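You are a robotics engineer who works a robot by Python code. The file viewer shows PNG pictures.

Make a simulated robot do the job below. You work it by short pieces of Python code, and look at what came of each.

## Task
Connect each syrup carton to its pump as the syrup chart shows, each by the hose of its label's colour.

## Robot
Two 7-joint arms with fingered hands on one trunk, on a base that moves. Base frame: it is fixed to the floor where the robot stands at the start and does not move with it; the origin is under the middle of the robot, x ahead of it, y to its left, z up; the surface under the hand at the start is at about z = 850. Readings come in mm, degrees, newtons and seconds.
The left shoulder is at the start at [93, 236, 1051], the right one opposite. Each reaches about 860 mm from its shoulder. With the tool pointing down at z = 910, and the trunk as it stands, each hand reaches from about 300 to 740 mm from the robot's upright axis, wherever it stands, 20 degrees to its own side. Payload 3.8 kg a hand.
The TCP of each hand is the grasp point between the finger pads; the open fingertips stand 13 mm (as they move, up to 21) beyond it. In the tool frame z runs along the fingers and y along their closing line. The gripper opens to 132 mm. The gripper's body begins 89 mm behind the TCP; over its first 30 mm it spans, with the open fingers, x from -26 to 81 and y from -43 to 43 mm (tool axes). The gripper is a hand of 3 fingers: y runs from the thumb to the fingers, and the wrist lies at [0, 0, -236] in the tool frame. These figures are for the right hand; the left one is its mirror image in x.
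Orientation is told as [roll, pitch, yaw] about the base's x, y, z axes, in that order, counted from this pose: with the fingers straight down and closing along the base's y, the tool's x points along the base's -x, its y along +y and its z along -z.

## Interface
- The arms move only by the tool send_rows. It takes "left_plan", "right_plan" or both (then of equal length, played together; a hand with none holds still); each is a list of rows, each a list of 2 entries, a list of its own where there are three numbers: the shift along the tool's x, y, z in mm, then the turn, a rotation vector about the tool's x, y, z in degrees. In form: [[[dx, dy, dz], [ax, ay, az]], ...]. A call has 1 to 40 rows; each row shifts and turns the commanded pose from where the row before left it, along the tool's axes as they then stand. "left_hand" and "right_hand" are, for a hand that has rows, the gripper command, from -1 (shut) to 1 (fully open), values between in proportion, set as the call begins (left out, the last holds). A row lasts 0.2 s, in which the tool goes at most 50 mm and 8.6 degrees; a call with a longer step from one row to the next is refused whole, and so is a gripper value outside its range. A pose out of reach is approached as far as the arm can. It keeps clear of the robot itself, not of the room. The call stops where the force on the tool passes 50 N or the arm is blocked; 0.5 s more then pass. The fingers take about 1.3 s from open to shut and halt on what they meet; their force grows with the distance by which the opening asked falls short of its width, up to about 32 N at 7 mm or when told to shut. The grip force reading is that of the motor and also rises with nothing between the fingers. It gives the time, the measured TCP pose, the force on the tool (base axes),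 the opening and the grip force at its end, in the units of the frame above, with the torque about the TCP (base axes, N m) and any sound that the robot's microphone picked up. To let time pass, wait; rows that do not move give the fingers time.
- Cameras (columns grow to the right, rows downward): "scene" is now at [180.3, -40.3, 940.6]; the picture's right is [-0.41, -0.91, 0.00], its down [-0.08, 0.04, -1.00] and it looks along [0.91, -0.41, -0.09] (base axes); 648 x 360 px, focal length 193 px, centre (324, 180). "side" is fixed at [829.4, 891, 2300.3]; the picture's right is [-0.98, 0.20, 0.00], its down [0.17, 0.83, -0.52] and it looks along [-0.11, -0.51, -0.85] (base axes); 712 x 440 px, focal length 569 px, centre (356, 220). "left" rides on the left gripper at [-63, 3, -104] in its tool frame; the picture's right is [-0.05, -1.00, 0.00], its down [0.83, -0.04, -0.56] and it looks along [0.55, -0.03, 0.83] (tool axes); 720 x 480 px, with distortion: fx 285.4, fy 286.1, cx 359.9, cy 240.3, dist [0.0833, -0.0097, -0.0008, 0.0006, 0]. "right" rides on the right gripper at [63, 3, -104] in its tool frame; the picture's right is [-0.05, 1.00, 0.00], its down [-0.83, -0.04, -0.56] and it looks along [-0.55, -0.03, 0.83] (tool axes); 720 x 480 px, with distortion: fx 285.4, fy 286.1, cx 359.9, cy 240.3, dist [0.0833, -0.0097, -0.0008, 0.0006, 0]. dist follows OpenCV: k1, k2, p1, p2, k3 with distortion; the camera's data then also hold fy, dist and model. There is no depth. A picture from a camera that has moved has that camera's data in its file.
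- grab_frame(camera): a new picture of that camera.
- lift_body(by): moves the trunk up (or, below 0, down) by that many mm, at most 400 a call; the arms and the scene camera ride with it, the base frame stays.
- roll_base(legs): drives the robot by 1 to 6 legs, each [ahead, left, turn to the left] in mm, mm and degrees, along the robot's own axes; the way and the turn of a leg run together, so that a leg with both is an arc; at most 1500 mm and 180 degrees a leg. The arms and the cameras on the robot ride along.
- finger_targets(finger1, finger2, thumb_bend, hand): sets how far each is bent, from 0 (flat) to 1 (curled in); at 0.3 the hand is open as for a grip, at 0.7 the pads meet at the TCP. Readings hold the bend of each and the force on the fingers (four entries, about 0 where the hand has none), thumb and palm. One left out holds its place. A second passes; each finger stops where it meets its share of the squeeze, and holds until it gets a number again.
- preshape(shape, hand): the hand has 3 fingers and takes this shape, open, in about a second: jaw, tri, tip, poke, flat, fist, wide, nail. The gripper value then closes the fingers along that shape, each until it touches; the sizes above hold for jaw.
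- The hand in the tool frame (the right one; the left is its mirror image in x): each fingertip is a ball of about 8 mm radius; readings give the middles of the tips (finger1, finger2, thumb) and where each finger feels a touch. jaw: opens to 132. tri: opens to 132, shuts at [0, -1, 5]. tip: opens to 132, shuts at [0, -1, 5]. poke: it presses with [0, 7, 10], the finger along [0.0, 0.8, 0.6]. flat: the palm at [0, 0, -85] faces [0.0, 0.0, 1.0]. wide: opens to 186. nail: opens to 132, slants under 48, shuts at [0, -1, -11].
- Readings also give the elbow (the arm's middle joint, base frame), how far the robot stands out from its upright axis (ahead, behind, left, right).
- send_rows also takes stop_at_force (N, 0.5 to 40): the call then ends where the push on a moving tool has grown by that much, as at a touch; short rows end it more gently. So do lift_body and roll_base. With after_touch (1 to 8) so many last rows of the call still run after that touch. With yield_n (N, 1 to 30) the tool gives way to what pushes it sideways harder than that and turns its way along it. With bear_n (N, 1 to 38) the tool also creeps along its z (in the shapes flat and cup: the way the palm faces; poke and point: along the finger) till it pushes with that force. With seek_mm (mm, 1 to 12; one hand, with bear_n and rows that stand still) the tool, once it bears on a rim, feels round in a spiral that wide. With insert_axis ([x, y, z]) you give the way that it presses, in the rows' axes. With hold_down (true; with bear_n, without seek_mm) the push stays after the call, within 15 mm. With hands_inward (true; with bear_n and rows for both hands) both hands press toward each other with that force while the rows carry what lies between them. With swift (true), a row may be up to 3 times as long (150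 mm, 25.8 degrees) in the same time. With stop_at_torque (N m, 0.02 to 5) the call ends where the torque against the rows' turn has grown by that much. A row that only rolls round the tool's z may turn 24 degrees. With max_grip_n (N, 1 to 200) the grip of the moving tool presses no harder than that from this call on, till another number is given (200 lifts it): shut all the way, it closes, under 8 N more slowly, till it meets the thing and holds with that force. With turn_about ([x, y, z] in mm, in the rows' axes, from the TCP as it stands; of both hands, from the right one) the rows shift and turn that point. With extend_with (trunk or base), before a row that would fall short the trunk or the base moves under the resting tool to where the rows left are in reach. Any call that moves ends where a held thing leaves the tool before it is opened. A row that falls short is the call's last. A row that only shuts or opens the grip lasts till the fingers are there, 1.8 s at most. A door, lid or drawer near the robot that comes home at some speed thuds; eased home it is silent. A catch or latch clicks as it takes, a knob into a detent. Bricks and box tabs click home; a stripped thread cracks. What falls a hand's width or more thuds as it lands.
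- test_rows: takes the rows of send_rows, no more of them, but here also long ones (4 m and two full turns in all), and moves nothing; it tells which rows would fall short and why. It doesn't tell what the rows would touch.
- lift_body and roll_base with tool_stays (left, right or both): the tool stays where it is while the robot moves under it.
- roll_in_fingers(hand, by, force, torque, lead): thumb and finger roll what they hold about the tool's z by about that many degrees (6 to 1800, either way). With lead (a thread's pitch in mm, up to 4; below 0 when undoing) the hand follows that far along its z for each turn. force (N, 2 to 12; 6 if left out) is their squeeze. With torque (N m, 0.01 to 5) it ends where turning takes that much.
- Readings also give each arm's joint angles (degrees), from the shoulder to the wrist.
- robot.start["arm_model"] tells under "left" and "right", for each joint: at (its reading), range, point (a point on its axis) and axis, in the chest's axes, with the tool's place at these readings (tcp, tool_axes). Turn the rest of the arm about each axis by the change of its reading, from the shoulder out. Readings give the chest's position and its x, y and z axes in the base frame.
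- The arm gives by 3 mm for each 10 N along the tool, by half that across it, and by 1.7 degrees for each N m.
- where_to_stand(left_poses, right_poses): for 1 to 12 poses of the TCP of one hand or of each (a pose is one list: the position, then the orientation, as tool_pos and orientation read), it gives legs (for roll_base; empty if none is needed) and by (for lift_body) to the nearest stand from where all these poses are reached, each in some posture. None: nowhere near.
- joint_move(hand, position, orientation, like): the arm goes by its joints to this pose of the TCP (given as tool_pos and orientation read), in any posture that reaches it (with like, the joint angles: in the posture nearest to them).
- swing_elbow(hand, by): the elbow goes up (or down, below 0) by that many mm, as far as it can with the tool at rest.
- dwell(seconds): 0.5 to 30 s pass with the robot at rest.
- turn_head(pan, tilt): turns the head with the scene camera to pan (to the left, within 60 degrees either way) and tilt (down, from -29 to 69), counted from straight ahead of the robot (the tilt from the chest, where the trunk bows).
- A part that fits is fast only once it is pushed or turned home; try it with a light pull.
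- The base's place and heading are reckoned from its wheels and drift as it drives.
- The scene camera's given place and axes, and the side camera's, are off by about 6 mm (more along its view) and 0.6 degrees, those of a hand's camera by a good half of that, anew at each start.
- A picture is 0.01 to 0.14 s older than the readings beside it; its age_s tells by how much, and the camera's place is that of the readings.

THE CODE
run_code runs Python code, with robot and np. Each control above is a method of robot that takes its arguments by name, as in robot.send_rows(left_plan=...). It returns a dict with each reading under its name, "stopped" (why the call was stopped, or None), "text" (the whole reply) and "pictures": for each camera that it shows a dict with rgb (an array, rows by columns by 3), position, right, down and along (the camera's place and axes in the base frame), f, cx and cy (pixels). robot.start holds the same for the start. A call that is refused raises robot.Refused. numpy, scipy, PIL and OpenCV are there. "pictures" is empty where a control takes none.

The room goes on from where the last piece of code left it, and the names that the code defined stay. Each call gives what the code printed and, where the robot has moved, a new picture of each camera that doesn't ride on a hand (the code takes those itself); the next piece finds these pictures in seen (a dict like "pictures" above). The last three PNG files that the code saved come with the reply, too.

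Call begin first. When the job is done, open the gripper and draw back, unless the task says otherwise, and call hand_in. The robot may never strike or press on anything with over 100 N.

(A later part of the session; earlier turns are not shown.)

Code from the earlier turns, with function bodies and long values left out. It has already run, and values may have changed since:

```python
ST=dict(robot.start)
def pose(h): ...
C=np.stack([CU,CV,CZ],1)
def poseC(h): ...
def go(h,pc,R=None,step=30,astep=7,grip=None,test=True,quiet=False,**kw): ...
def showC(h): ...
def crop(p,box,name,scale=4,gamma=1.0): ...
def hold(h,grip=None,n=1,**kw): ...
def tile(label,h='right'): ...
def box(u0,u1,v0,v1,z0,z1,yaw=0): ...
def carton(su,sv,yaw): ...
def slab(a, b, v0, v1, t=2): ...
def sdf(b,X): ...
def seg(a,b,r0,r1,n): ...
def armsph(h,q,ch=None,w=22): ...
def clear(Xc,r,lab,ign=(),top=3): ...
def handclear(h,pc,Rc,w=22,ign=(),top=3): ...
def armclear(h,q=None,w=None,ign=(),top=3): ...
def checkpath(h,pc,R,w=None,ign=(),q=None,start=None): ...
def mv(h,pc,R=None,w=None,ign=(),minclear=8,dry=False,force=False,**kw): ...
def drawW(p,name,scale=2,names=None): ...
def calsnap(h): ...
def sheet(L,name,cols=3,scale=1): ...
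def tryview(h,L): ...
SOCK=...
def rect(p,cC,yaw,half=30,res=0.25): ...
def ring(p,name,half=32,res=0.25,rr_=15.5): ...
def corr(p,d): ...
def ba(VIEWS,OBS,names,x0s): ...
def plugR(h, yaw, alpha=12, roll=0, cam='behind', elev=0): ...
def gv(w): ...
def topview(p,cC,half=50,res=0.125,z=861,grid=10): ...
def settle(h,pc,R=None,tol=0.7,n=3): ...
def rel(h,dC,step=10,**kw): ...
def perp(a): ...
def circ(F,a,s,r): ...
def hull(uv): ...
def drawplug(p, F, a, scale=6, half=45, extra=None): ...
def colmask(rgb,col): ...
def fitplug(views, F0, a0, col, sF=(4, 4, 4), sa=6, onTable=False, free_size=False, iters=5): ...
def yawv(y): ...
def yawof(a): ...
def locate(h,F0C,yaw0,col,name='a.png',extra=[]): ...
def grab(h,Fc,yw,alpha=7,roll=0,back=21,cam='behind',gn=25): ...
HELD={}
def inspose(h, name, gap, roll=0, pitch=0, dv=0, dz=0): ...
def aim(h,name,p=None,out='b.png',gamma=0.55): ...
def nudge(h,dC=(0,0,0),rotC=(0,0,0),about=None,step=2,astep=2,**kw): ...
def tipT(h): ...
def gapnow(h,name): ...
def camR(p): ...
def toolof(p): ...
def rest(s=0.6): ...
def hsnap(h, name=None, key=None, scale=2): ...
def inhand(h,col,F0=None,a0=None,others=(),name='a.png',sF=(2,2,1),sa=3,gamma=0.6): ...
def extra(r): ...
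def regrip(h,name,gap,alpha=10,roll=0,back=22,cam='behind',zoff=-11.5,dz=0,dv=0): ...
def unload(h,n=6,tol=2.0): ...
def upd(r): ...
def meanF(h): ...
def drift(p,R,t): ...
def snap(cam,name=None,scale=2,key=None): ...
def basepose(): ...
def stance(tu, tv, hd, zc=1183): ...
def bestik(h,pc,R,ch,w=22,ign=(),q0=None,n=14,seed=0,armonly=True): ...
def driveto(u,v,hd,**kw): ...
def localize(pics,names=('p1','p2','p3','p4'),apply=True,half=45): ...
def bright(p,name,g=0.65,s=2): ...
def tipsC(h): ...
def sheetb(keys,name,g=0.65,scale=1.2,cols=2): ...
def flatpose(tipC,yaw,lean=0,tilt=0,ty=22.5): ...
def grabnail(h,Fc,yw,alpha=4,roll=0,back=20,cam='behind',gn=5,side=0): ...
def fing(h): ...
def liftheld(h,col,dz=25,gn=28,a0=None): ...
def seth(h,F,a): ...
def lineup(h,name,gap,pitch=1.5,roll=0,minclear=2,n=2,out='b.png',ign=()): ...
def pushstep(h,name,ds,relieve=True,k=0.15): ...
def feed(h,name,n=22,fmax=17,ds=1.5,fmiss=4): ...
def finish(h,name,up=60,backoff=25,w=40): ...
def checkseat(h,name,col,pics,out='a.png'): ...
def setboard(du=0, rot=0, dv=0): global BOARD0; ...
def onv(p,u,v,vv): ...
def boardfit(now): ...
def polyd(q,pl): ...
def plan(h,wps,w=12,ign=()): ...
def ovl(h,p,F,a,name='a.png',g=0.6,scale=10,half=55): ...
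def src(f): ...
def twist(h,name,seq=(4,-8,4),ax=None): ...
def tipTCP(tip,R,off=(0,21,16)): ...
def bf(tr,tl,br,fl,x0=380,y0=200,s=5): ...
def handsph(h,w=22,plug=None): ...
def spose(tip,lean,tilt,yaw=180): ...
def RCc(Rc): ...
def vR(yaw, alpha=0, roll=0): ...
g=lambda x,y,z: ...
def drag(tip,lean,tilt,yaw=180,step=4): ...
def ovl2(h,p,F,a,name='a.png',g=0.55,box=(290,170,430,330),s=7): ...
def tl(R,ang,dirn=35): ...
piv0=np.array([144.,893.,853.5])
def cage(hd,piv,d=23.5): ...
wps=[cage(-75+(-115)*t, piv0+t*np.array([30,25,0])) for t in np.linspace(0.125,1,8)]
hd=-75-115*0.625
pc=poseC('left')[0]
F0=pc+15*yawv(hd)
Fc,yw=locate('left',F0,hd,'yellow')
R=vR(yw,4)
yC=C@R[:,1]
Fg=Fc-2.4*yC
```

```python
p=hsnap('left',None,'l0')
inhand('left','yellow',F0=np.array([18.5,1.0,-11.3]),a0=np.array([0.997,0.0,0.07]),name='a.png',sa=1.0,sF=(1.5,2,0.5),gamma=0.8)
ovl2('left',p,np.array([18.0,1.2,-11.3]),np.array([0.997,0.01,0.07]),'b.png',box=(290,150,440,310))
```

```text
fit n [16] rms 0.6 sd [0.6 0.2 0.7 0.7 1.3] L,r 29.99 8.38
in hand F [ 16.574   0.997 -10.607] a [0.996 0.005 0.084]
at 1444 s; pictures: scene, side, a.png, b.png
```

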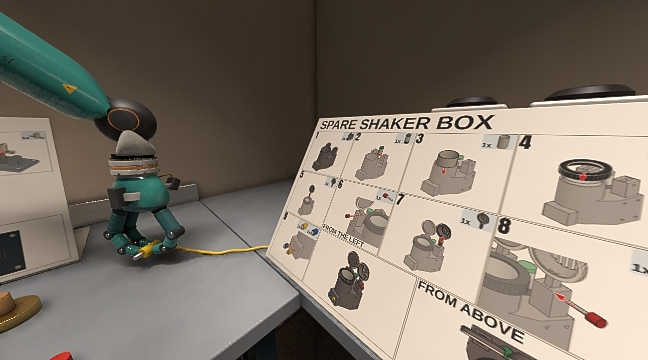

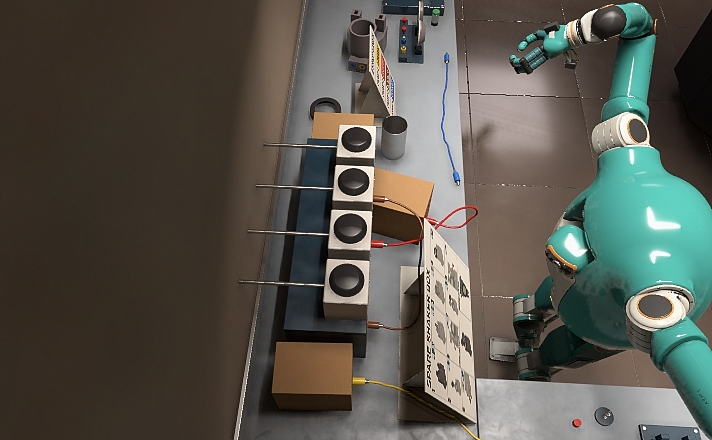

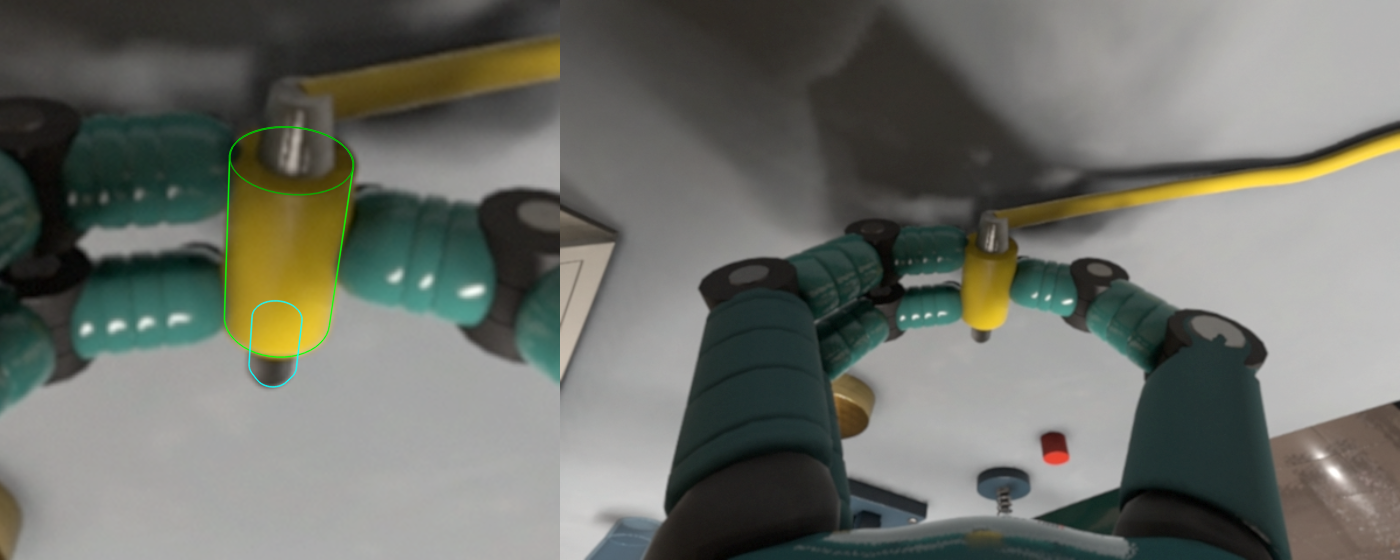

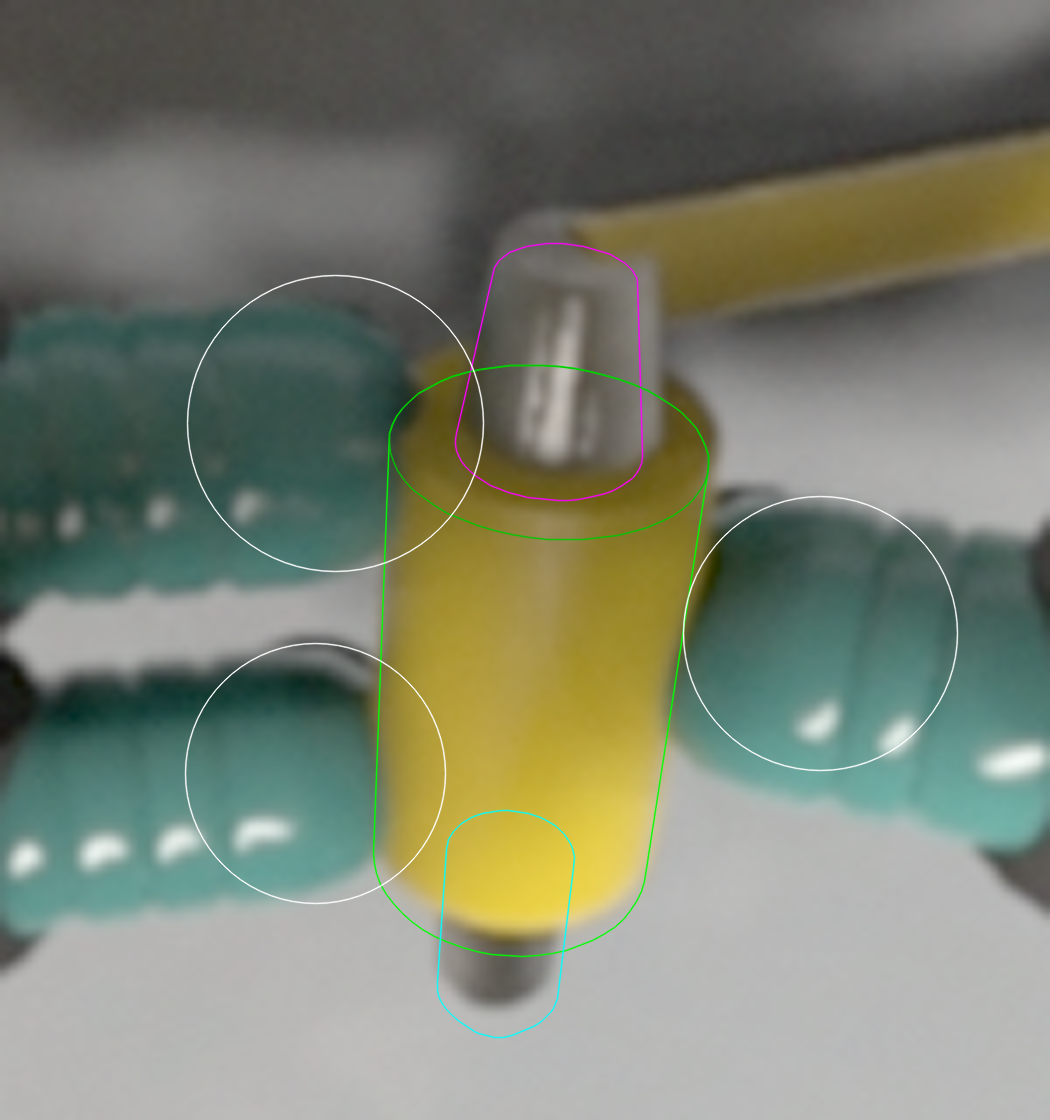

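```python
pc,Rr=poseC('left')
hold('left',-1,2,max_grip_n=6)
pcur,Rb=pose('left')
go('left',np.array([pc[0],pc[1],849.0]),Rb,test=False,step=3,stop_at_force=4,quiet=True)
rest(0.5); showC('left')
hold('left',gv(23),5)
dx=C@Rb[:,0]; dx[2]=0
nudge('left',-3.2*dx+np.array([0,0,1.5]),quiet=True)
hold('left',None,6,bear_n=3)
showC('left')
hold('left',-1,8,max_grip_n=5,bear_n=3); showC('left'); fing('left')
liftheld('left','yellow',gn=20)
inhand('left','yellow',F0=np.array([19.5,1.0,-11.0]),a0=np.array([0.997,0.0,0.07]),name='a.png',sa=1.0,sF=(1.5,2,0.5),gamma=0.8)
p=hsnap('left',None,'l0')
ovl2('left',p,*HELD['left'],'b.png',box=(290,150,440,310))
```

```text
left C [143.2 897.8 848.9] ori [ 0.2  3.9 39.3] F [-0.2 -0.4 -1.3] w 12.1 gf 6.0 q [  75.   122.6 -114.7  122.6  -86.7   46.9  -40.9] elbC [ -52.8  925.9 1298.5]
left C [145.3 898.5 846.8] ori [ 0.2  3.9 39.3] F [-0.6  0.   2.9] w 22.5 gf 0.0 q [  74.9  121.9 -114.6  122.1  -86.6   46.7  -40.7] elbC [ -47.1  926.4 1296.2]
left C [146.6 899.  846.3] ori [ 0.2  4.  39.3] F [-0.3  0.7  2.5] w 14.5 gf 4.7 q [  74.8  121.8 -114.6  122.1  -86.7   46.6  -40.6] elbC [ -47.1  926.4 1296.2]
  tips [[-12.0, 15.6, -12.0], [11.6, 13.5, -9.5], [0.4, -16.5, -12.5]] ff [4.6, 2.1, 0.0, 0.1, 3.7, 0.0] touch [[-13.5, 10.9, -7.1], [11.3, 7.2, -10.5], [-0.4, -10.4, -11.7]] w 14.5 gf 4.7 M [-0.0, 0.01, 0.0]
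left C [143.9 899.2 871.1] ori [ 0.1  4.  39.3] F [ 0.1 -0.5 -0.3] w 14.5 gf 5.0 q [  75.6  125.6 -111.   123.9  -84.5   51.3  -42.4] elbC [ -68.6  920.  1301.7]
  tips [[-11.4, 15.5, -10.1], [11.6, 13.5, -9.5], [0.4, -16.5, -12.5]] ff [1.4, 2.1, 0.0, 0.1, 3.7, 0.0] touch [[-11.3, 8.2, -11.3], [11.3, 7.5, -10.7], [0.1, -9.8, -11.8]] w 14.5 gf 5.0 M [-0.02, 0.0, -0.01]
  tips [[-12.7, 14.5, -11.4], [11.7, 12.8, -11.2], [-0.2, -16.5, -13.2]] ff [8.6, 9.3, 0.0, 0.1, 17.8, 0.0] touch [[-11.5, 8.1, -12.0], [11.2, 7.4, -11.5], [-0.1, -9.8, -11.6]] w 12.5 gf 19.9 M [0.02, -0.01, -0.01]
fit n [11] rms 0.44 sd [0.7 0.2 0.6 0.8 2.7] L,r 30.0 8.38
in hand F [ 19.134   0.662 -11.213] a [ 0.996 -0.064  0.058]
fit n [13] rms 0.56 sd [0.5 0.3 0.5 0.9 1.3] L,r 30.0 8.39
in hand F [ 19.615   1.016 -10.723] a [ 0.996 -0.028  0.082]
at 1458 s; pictures: scene, side, a.png, b.png
```

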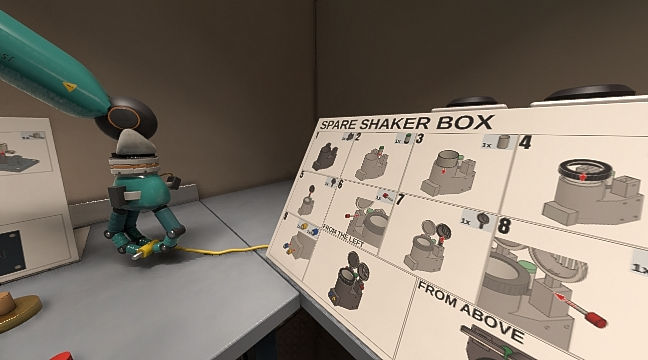

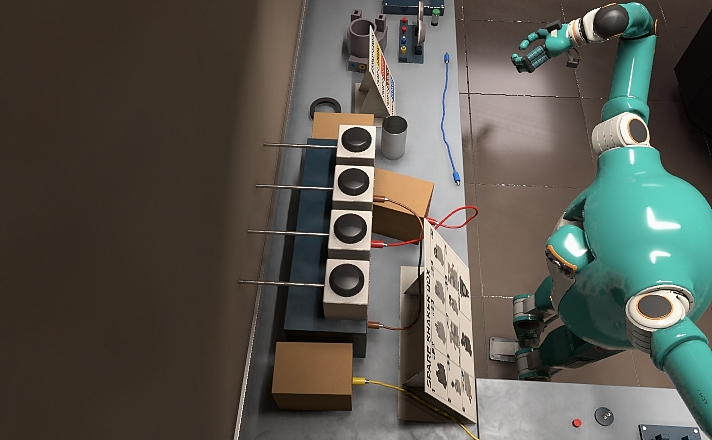

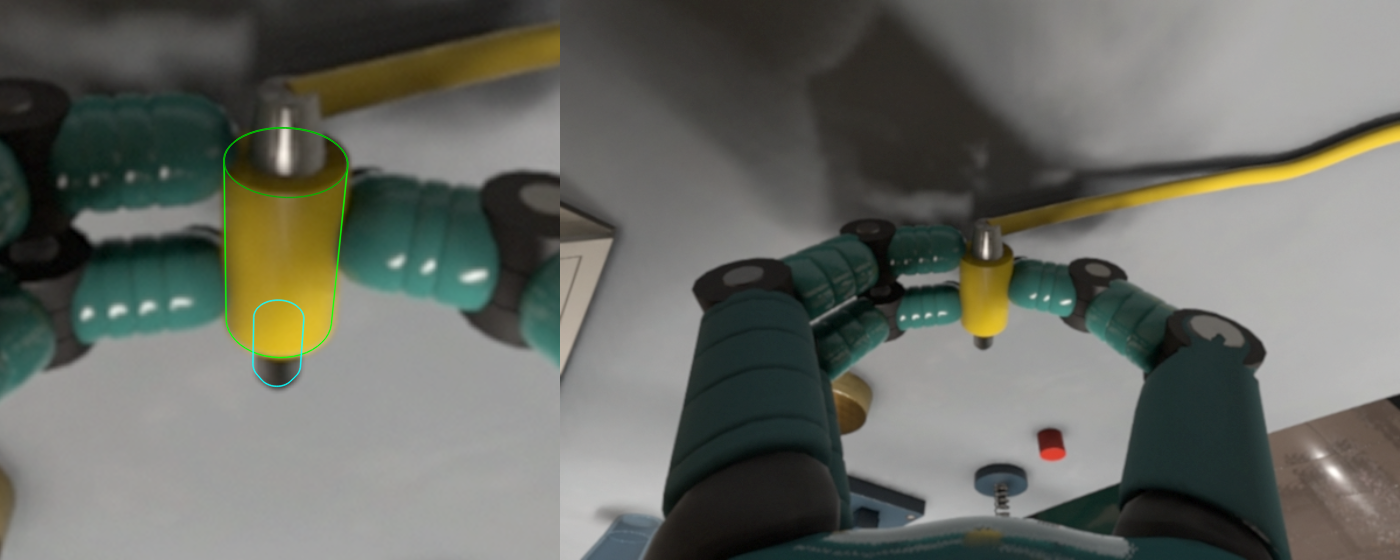

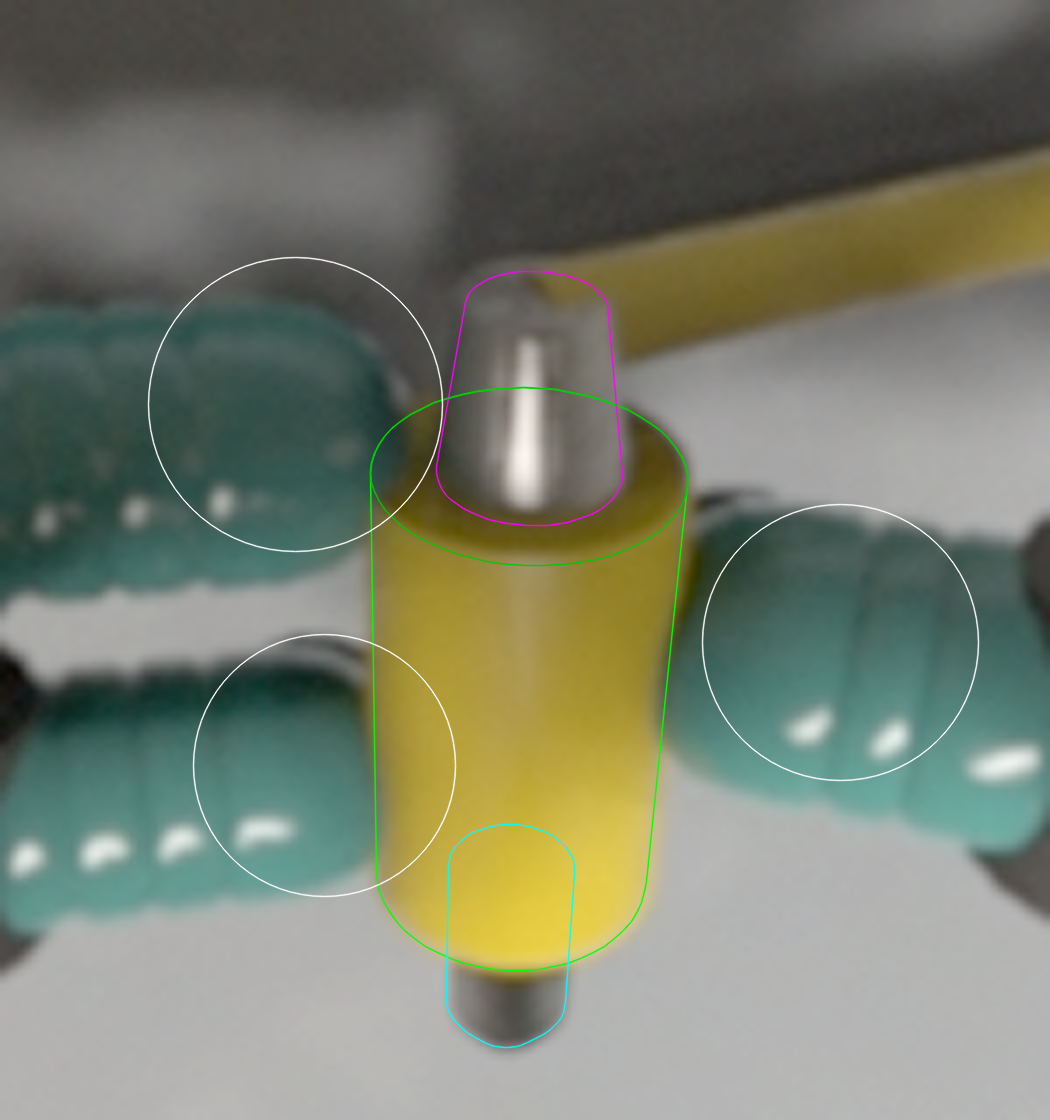

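```python
seth('left',np.array([19.6,0.9,-10.8]),np.array([0.996,-0.035,0.08]))
print(SOCK)
pi,Ri=inspose('left','p1',20,0,1.0); print(pi,Ri)
wps=[((200,905,960),vR(-141,4)),((300,920,1060),vR(-141,4)),((400,900,1160),vR(-141,4)),((440,880,1190),vR(-70,4)),((480,860,1190),vR(0,4)),((525,760,1150),vR(0,4)),((530,620,1090),vR(0,4)),(pi,Ri)]
wps=[(np.array(a,float),b) for a,b in wps]
plan('left',wps)
print(ST.get('stands_out') if isinstance(ST,dict) else None, [k for k in ST.keys()])
```

```text
{'p1': (array([ 575.7,  525.1, 1064.7]), 0.14), 'p2': (array([ 576. ,  388.4, 1064.9]), 0), 'p3': (array([ 576.4,  254.4, 1064.7]), 0.14), 'p4': (array([ 576.7,  119.1, 1064.6]), 0.14), 'tonic': (array([585.7, -30.2, 899.2]), 0), 'cola': (array([575.7, 535.4, 899.4]), -0.5), 'cherry': (array([421.8, 210.3, 899.3]), -15.0), 'lemon': (array([606.5, 684.9, 899.5]), 1.6)}
[ 537.3  526.6 1051.8] [[ 1.  -0.3  0.1]
 [-0.3 -1.  -0. ]
 [ 0.1 -0.  -1. ]]
[200. 905. 960.] ([(38.9, 'sidectr', 'finger', np.float64(0.17)), (69.9, 'board2', 'fore', np.float64(0.17)), (75.6, 'sidestuff', 'finger', np.float64(0.17))], np.float64(0.0), array([ 82.8, 125.5, -97.6, 117.8, -74.8,  70.3, -44.9]))
[ 300.  920. 1060.] ([(117.3, 'board2', 'fore', np.float64(0.11)), (123.2, 'sidectr', 'finger', np.float64(0.11)), (136.6, 'counter', 'thumb', np.float64(0.11))], np.float64(0.0), array([ 90.8, 111.3, -85.7,  95.9, -69.9,  90.9, -46.2]))
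[ 400.  900. 1160.] ([(118.0, 'board', 'thumb', np.float64(0.67)), (142.4, 'board2', 'upper', np.float64(0.11)), (207.0, 'ribL', 'thumb', np.float64(0.33))], np.float64(0.0), array([101.8,  90. , -79.5,  66.9, -74.3, 108.9, -48.2]))
[ 440.  880. 1190.] ([(120.9, 'board', 'thumb', np.float64(0.06)), (182.7, 'board2', 'upper', np.float64(0.06)), (221.9, 'ribL', 'thumb', np.float64(0.06))], np.float64(0.2), array([107.3,  83.7, -81.7,  58.3, -74.2, 108. ,  21.7]))
[ 480.  860. 1190.] ([(105.1, 'board', 'finger', np.float64(1.0)), (209.6, 'ribL', 'finger', np.float64(1.0)), (213.2, 'board2', 'upper', np.float64(0.06))], np.float64(0.2), array([110.1,  77.6, -85.8,  54.9, -76.1, 103.8,  93. ]))
[ 525.  760. 1150.] ([(67.7, 'board', 'finger', np.float64(0.86)), (142.0, 'pump1', 'finger', np.float64(1.0)), (146.6, 'ribL', 'finger', np.float64(1.0))], np.float64(0.3), array([107.6,  68.1, -85.6,  59. , -74.5,  97.8, 105.6]))
[ 530.  620. 1090.] ([(26.3, 'pump1', 'finger', np.float64(1.0)), (40.9, 'dome1', 'finger', np.float64(1.0)), (54.8, 'board', 'finger', np.float64(0.8))], np.float64(0.3), array([105.6,  58.5, -85.8,  71. , -74.5,  89.5, 125.7]))
[ 537.  527. 1052.] ([(20.2, 'pump1', 'finger', np.float64(1.0)), (25.2, 'board', 'cam', np.float64(1.0)), (34.1, 'pump2', 'finger', np.float64(1.0))], np.float64(0.0), array([104.9,  47.5, -86.6,  70.5, -76.9,  84.3, 133.6]))
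None ['stopped', 'text', 'time_s', 'left_tool_pos', 'left_orientation', 'left_wrist_force', 'left_moment', 'left_grip_width', 'left_finger_force', 'left_shape', 'left_bend', 'left_finger forces', 'left_fingertips', 'left_joint angles', 'left_elbow', 'right_tool_pos', 'right_orientation', 'right_wrist_force', 'right_moment', 'right_grip_width', 'right_finger_force', 'right_shape', 'right_bend', 'right_finger forces', 'right_fingertips', 'right_joint angles', 'right_elbow', 'trunk travel left (down, up)', 'robot x, y, heading', 'stands out', 'chest position', 'chest axes', 'head pan, tilt', 'pictures', 'arm_model', 'cut short', "left joints allow a turn about the tool's z of", "right joints allow a turn about the tool's z of", 'left_mean force', 'right_mean force', 'right_touch', 'stopped in row 7 (right hand)', 'stopped in row 8 (right hand)', 'stopped in row 4 (right hand)', 'stopped in row 9 (right hand)', 'right_avg', 'the right tool went since the first touch', 'heard', 'left_avg', 'mf_t', 'left_touch', 'stopped in row 5 (left hand)', 'stopped in row 3 (left hand)']
at 1458 s; pictures: none, as the robot has not moved
```

```python
for pc,R in wps[:3]:
    mv('left',pc,R,w=12,step=20,stop_at_force=8,quiet=True)
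rest(0.5); showC('left'); fing('left')
upd(robot.turn_head(pan=50,tilt=5))
p=hsnap('left','l.png','l0')
d=snap('side',None,2,'d1'); crop(d,(240,200,540,440),'b.png',scale=4)
```

```text
left C [ 402.1  900.2 1156.2] ori [ 0.2  4.1 38.8] F [-0.6 -0.2  0. ] w 12.2 gf 20.0 q [100.9  89.6 -79.2  66.5 -74.4 108.6 -48.6] elbC [ 131.4  894.4 1305.2]
  tips [[-12.5, 15.0, -12.0], [12.3, 13.2, -10.8], [0.4, -16.1, -11.6]] ff [9.2, 9.2, 0.0, 0.0, 18.3, 0.1] touch [[-11.1, 7.9, -12.0], [10.7, 8.5, -10.2], [0.8, -10.6, -11.6]] w 12.2 gf 20.0 M [-0.02, 0.01, -0.01]
at 1478 s; pictures: scene, side, l.png, b.png
```

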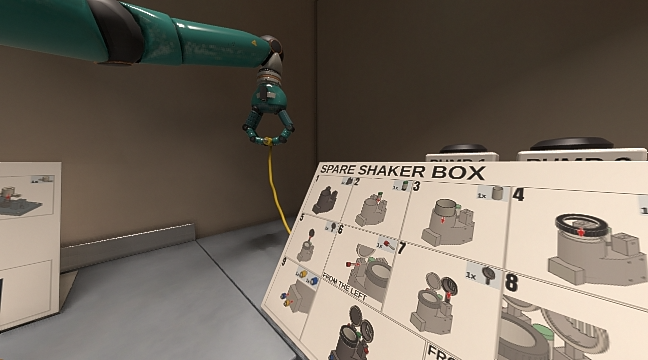

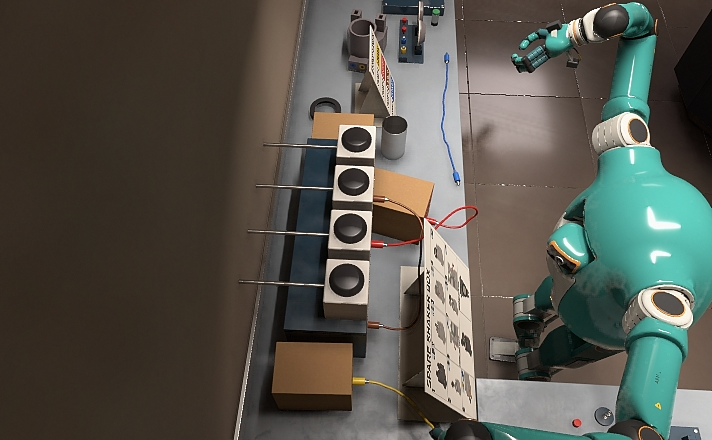

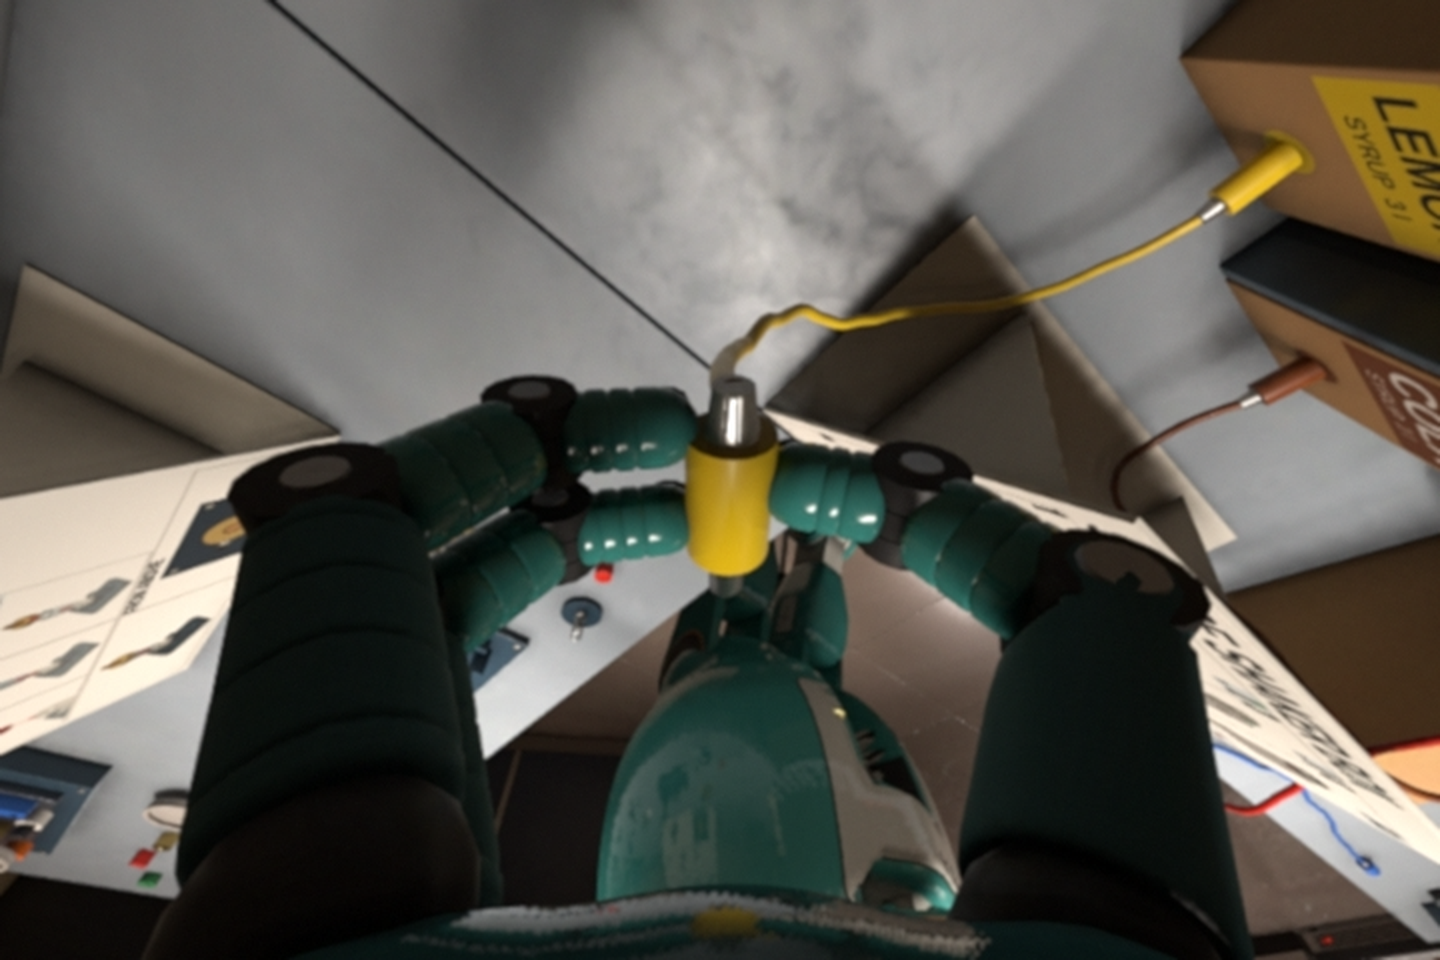

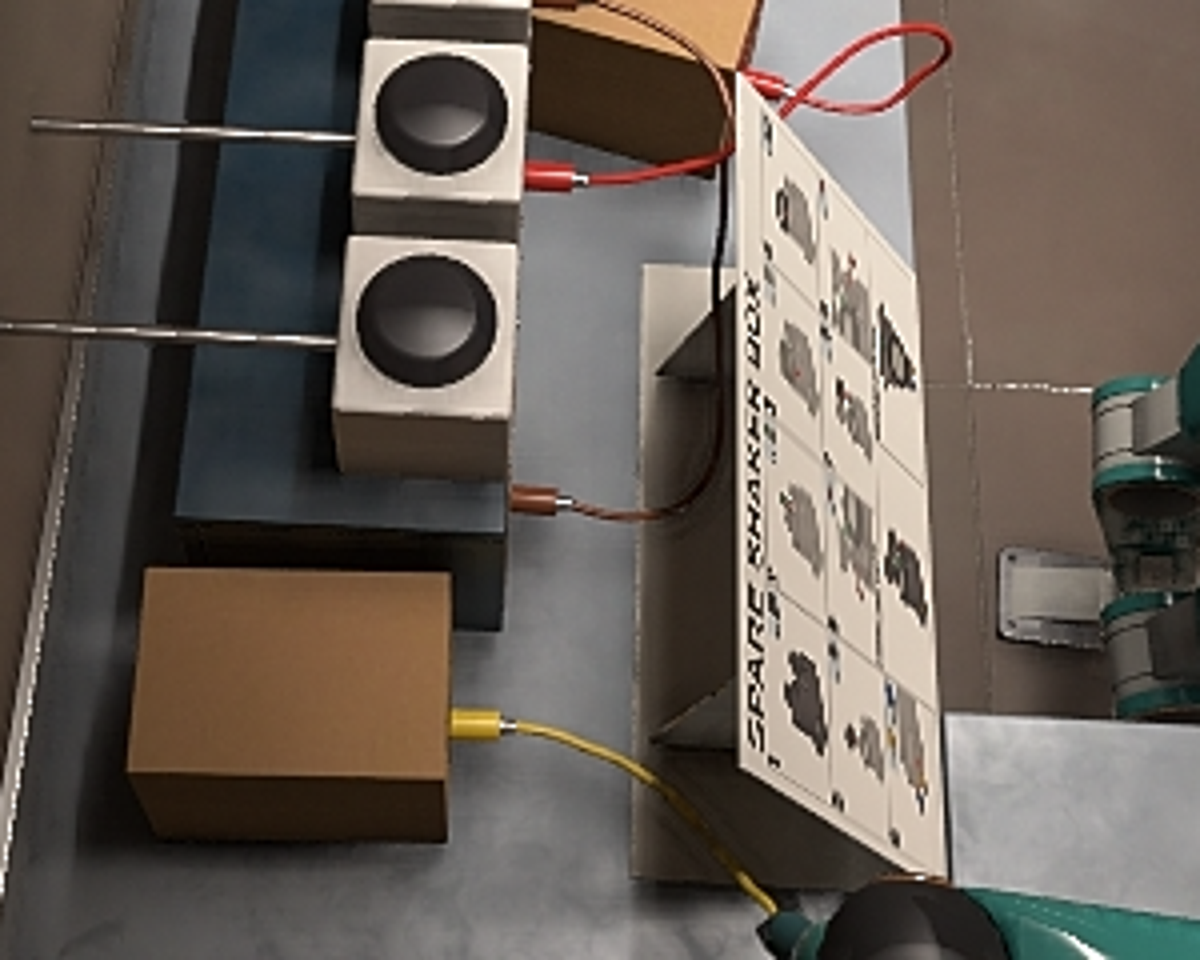

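```python
for pc,R in [wps[3],(np.array([500,870,1190.]),vR(0,4)),(np.array([540,800,1190.]),vR(0,4)),(np.array([540,700,1170.]),vR(0,4))]:
    mv('left',pc,R,w=12,step=20,stop_at_force=8,quiet=True)
rest(0.5); showC('left'); fing('left')
p=hsnap('left','l.png','l0')
d=snap('side',None,2,'d1'); crop(d,(240,200,540,440),'b.png',scale=4)
```

```text
left C [ 538.3  701.4 1170.2] ori [   0.2    4.2 -179.8] F [ 0.  -0.6  0. ] w 12.0 gf 20.0 q [111.   61.6 -85.   56.5 -73.8  99.6 110.8] elbC [ 244.   778.2 1328. ]
  tips [[-12.5, 15.0, -12.0], [12.3, 13.2, -10.8], [0.4, -16.1, -11.6]] ff [8.4, 9.4, 0.0, 0.1, 18.0, 0.0] touch [[-10.5, 7.5, -12.5], [11.2, 8.3, -11.4], [-0.6, -9.4, -11.7]] w 12.0 gf 20.0 M [-0.01, 0.02, 0.03]
at 1493 s; pictures: scene, side, l.png, b.png
```

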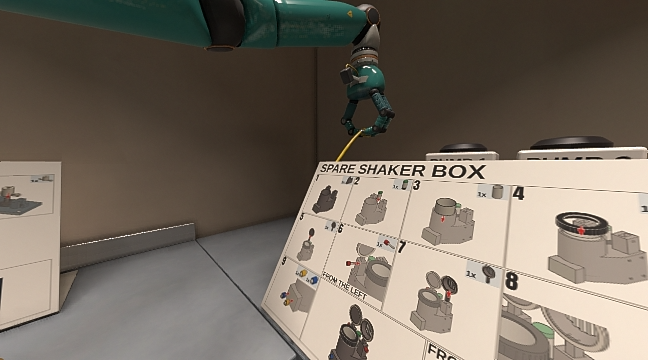

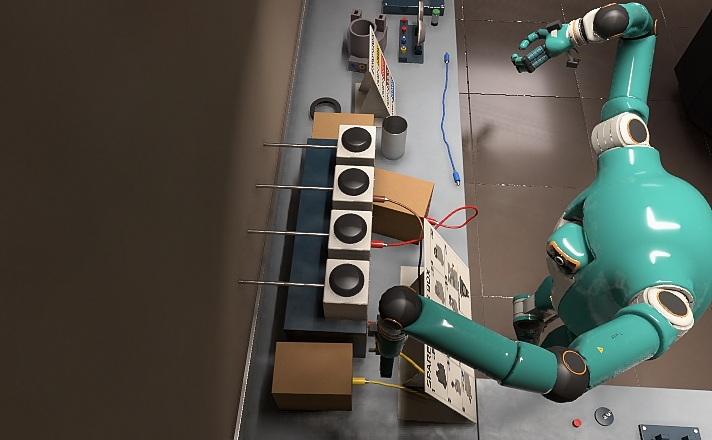

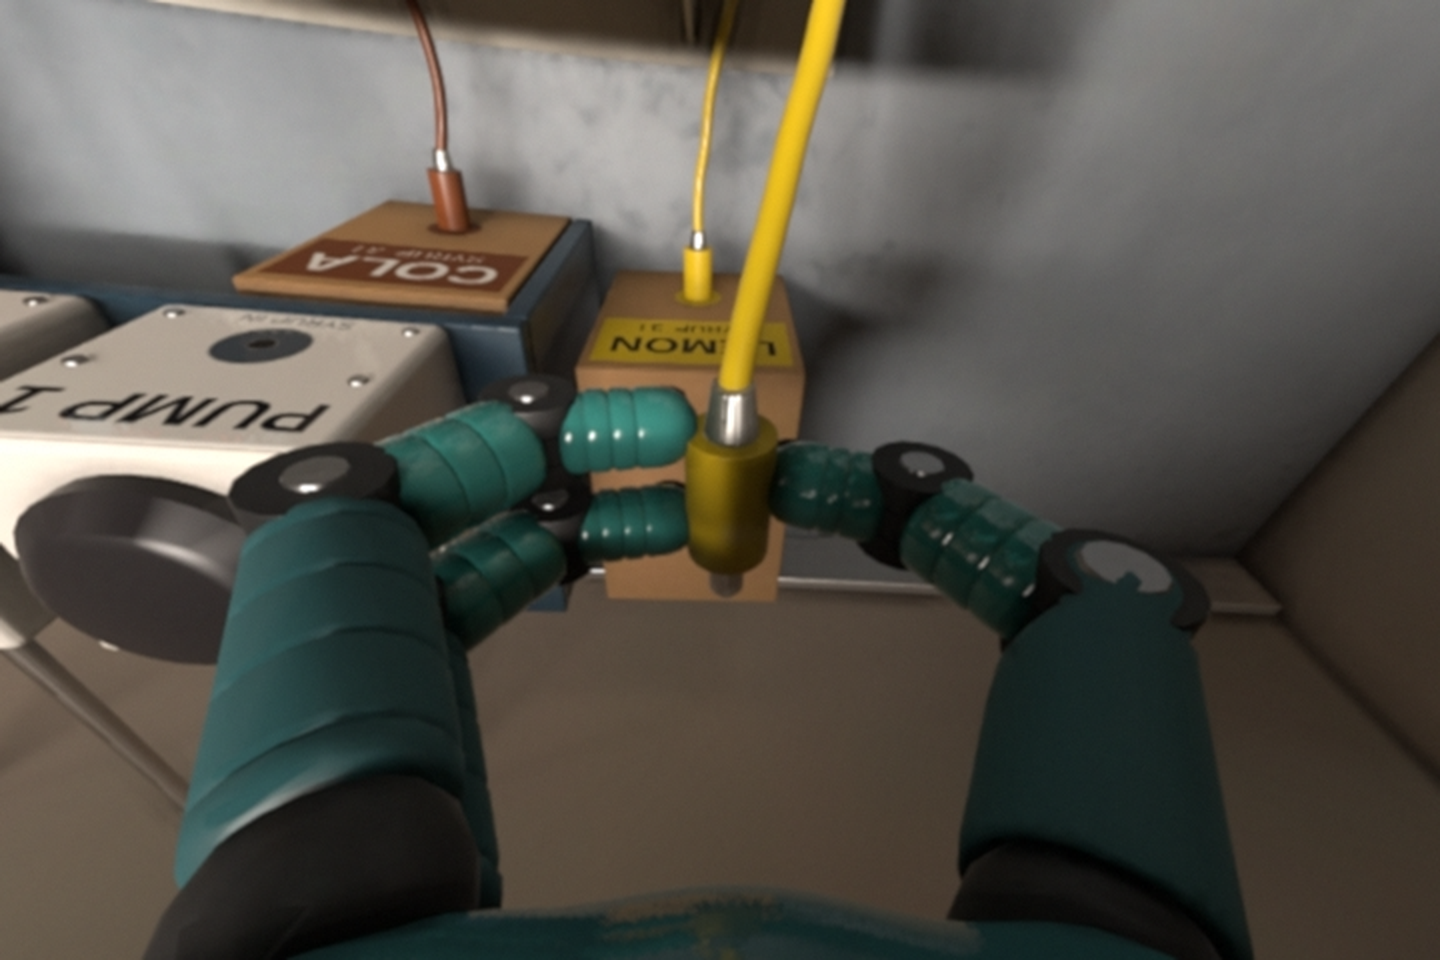

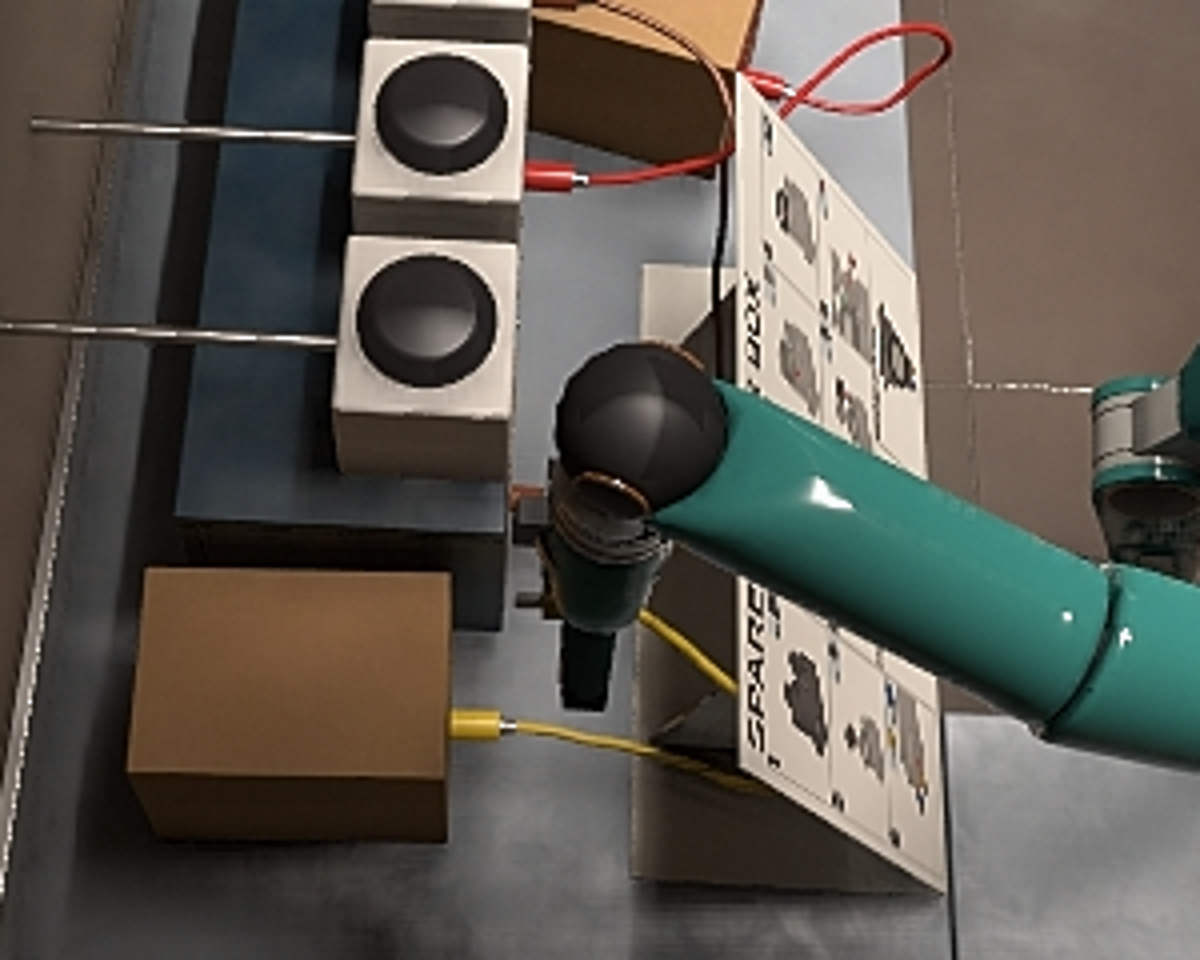

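```python
pi,Ri=inspose('left','p1',34,0,1.0)
for pc,R in [(np.array([535,640,1120.]),vR(0,4)),(np.array([528,580,1075.]),Ri),(pi,Ri)]:
    mv('left',pc,R,w=12,step=12,stop_at_force=6,quiet=True)
rest(0.5); showC('left'); fing('left')
p=hsnap('left','l.png','l0')
print(ring(p,'p1'))
d=snap('side',None,2,'d1'); crop(d,(240,200,540,440),'b.png',scale=4)
```

```text
left C [ 523.3  524.6 1052.2] ori [ -0.5   5.8 177.8] F [-0.2  0.1  0.4] w 11.7 gf 20.0 q [104.8  49.7 -85.5  76.  -77.9  84.5 136.8] elbC [ 283.1  729.3 1285.1]
  tips [[-12.2, 14.2, -12.5], [12.3, 13.2, -10.8], [0.4, -16.1, -11.6]] ff [8.6, 9.1, 0.0, 0.0, 17.6, 0.1] touch [[-10.5, 7.9, -12.5], [10.5, 6.7, -10.3], [-0.2, -9.5, -12.3]] w 11.7 gf 20.0 M [-0.02, -0.01, 0.0]
{'X': array([ 575.7,  525.2, 1064.1]), 'uv': array([365.4, 319.5]), 'r': np.float64(15.493885661690188), 'inl': np.float64(0.9444444444444444), 'im': array([[[ 89,  82,  74],
        [ 87,  81,  73],
        [ 86,  81,  73],
        ...,
        [104,  96,  88],
        [104,  96,  88],
        [104,  96,  88]],

       [[ 88,  82,  74],
        [ 87,  82,  74],
        [ 87,  82,  74],
        ...,
        [104,  96,  88],
        [104,  96,  88],
        [104,  96,  88]],

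       [[ 88,  82,  74],
        [ 88,  83,  75],
        [ 88,  82,  75],
        ...,
        [105,  97,  88],
        [105,  97,  88],
        [104,  96,  88]],

       ...,

       [[ 20,  18,  16],
        [ 20,  18,  16],
        [ 21,  19,  17],
        ...,
        [ 30,  35,  30],
        [ 29,  34,  29],
        [ 27,  33,  28]],

       [[ 19,  17,  16],
        [ 19,  18,  16],
        [ 20,  19,  17],
        ...,
        [ 29,  35,  30],
        [ 28,  34,  29],
        [ 27,  33,  28]],

       [[ 20,  19,  18],
        [ 21,  20,  18],
        [ 22,  21,  19],
        ...,
        [ 29,  35,  30],
        [ 28,  34,  29],
        [ 26,  33,  28]]], shape=(257, 257, 3), dtype=uint8), 'con': np.float64(52.42469791679667)}
at 1504 s; pictures: scene, side, l.png, b.png
```

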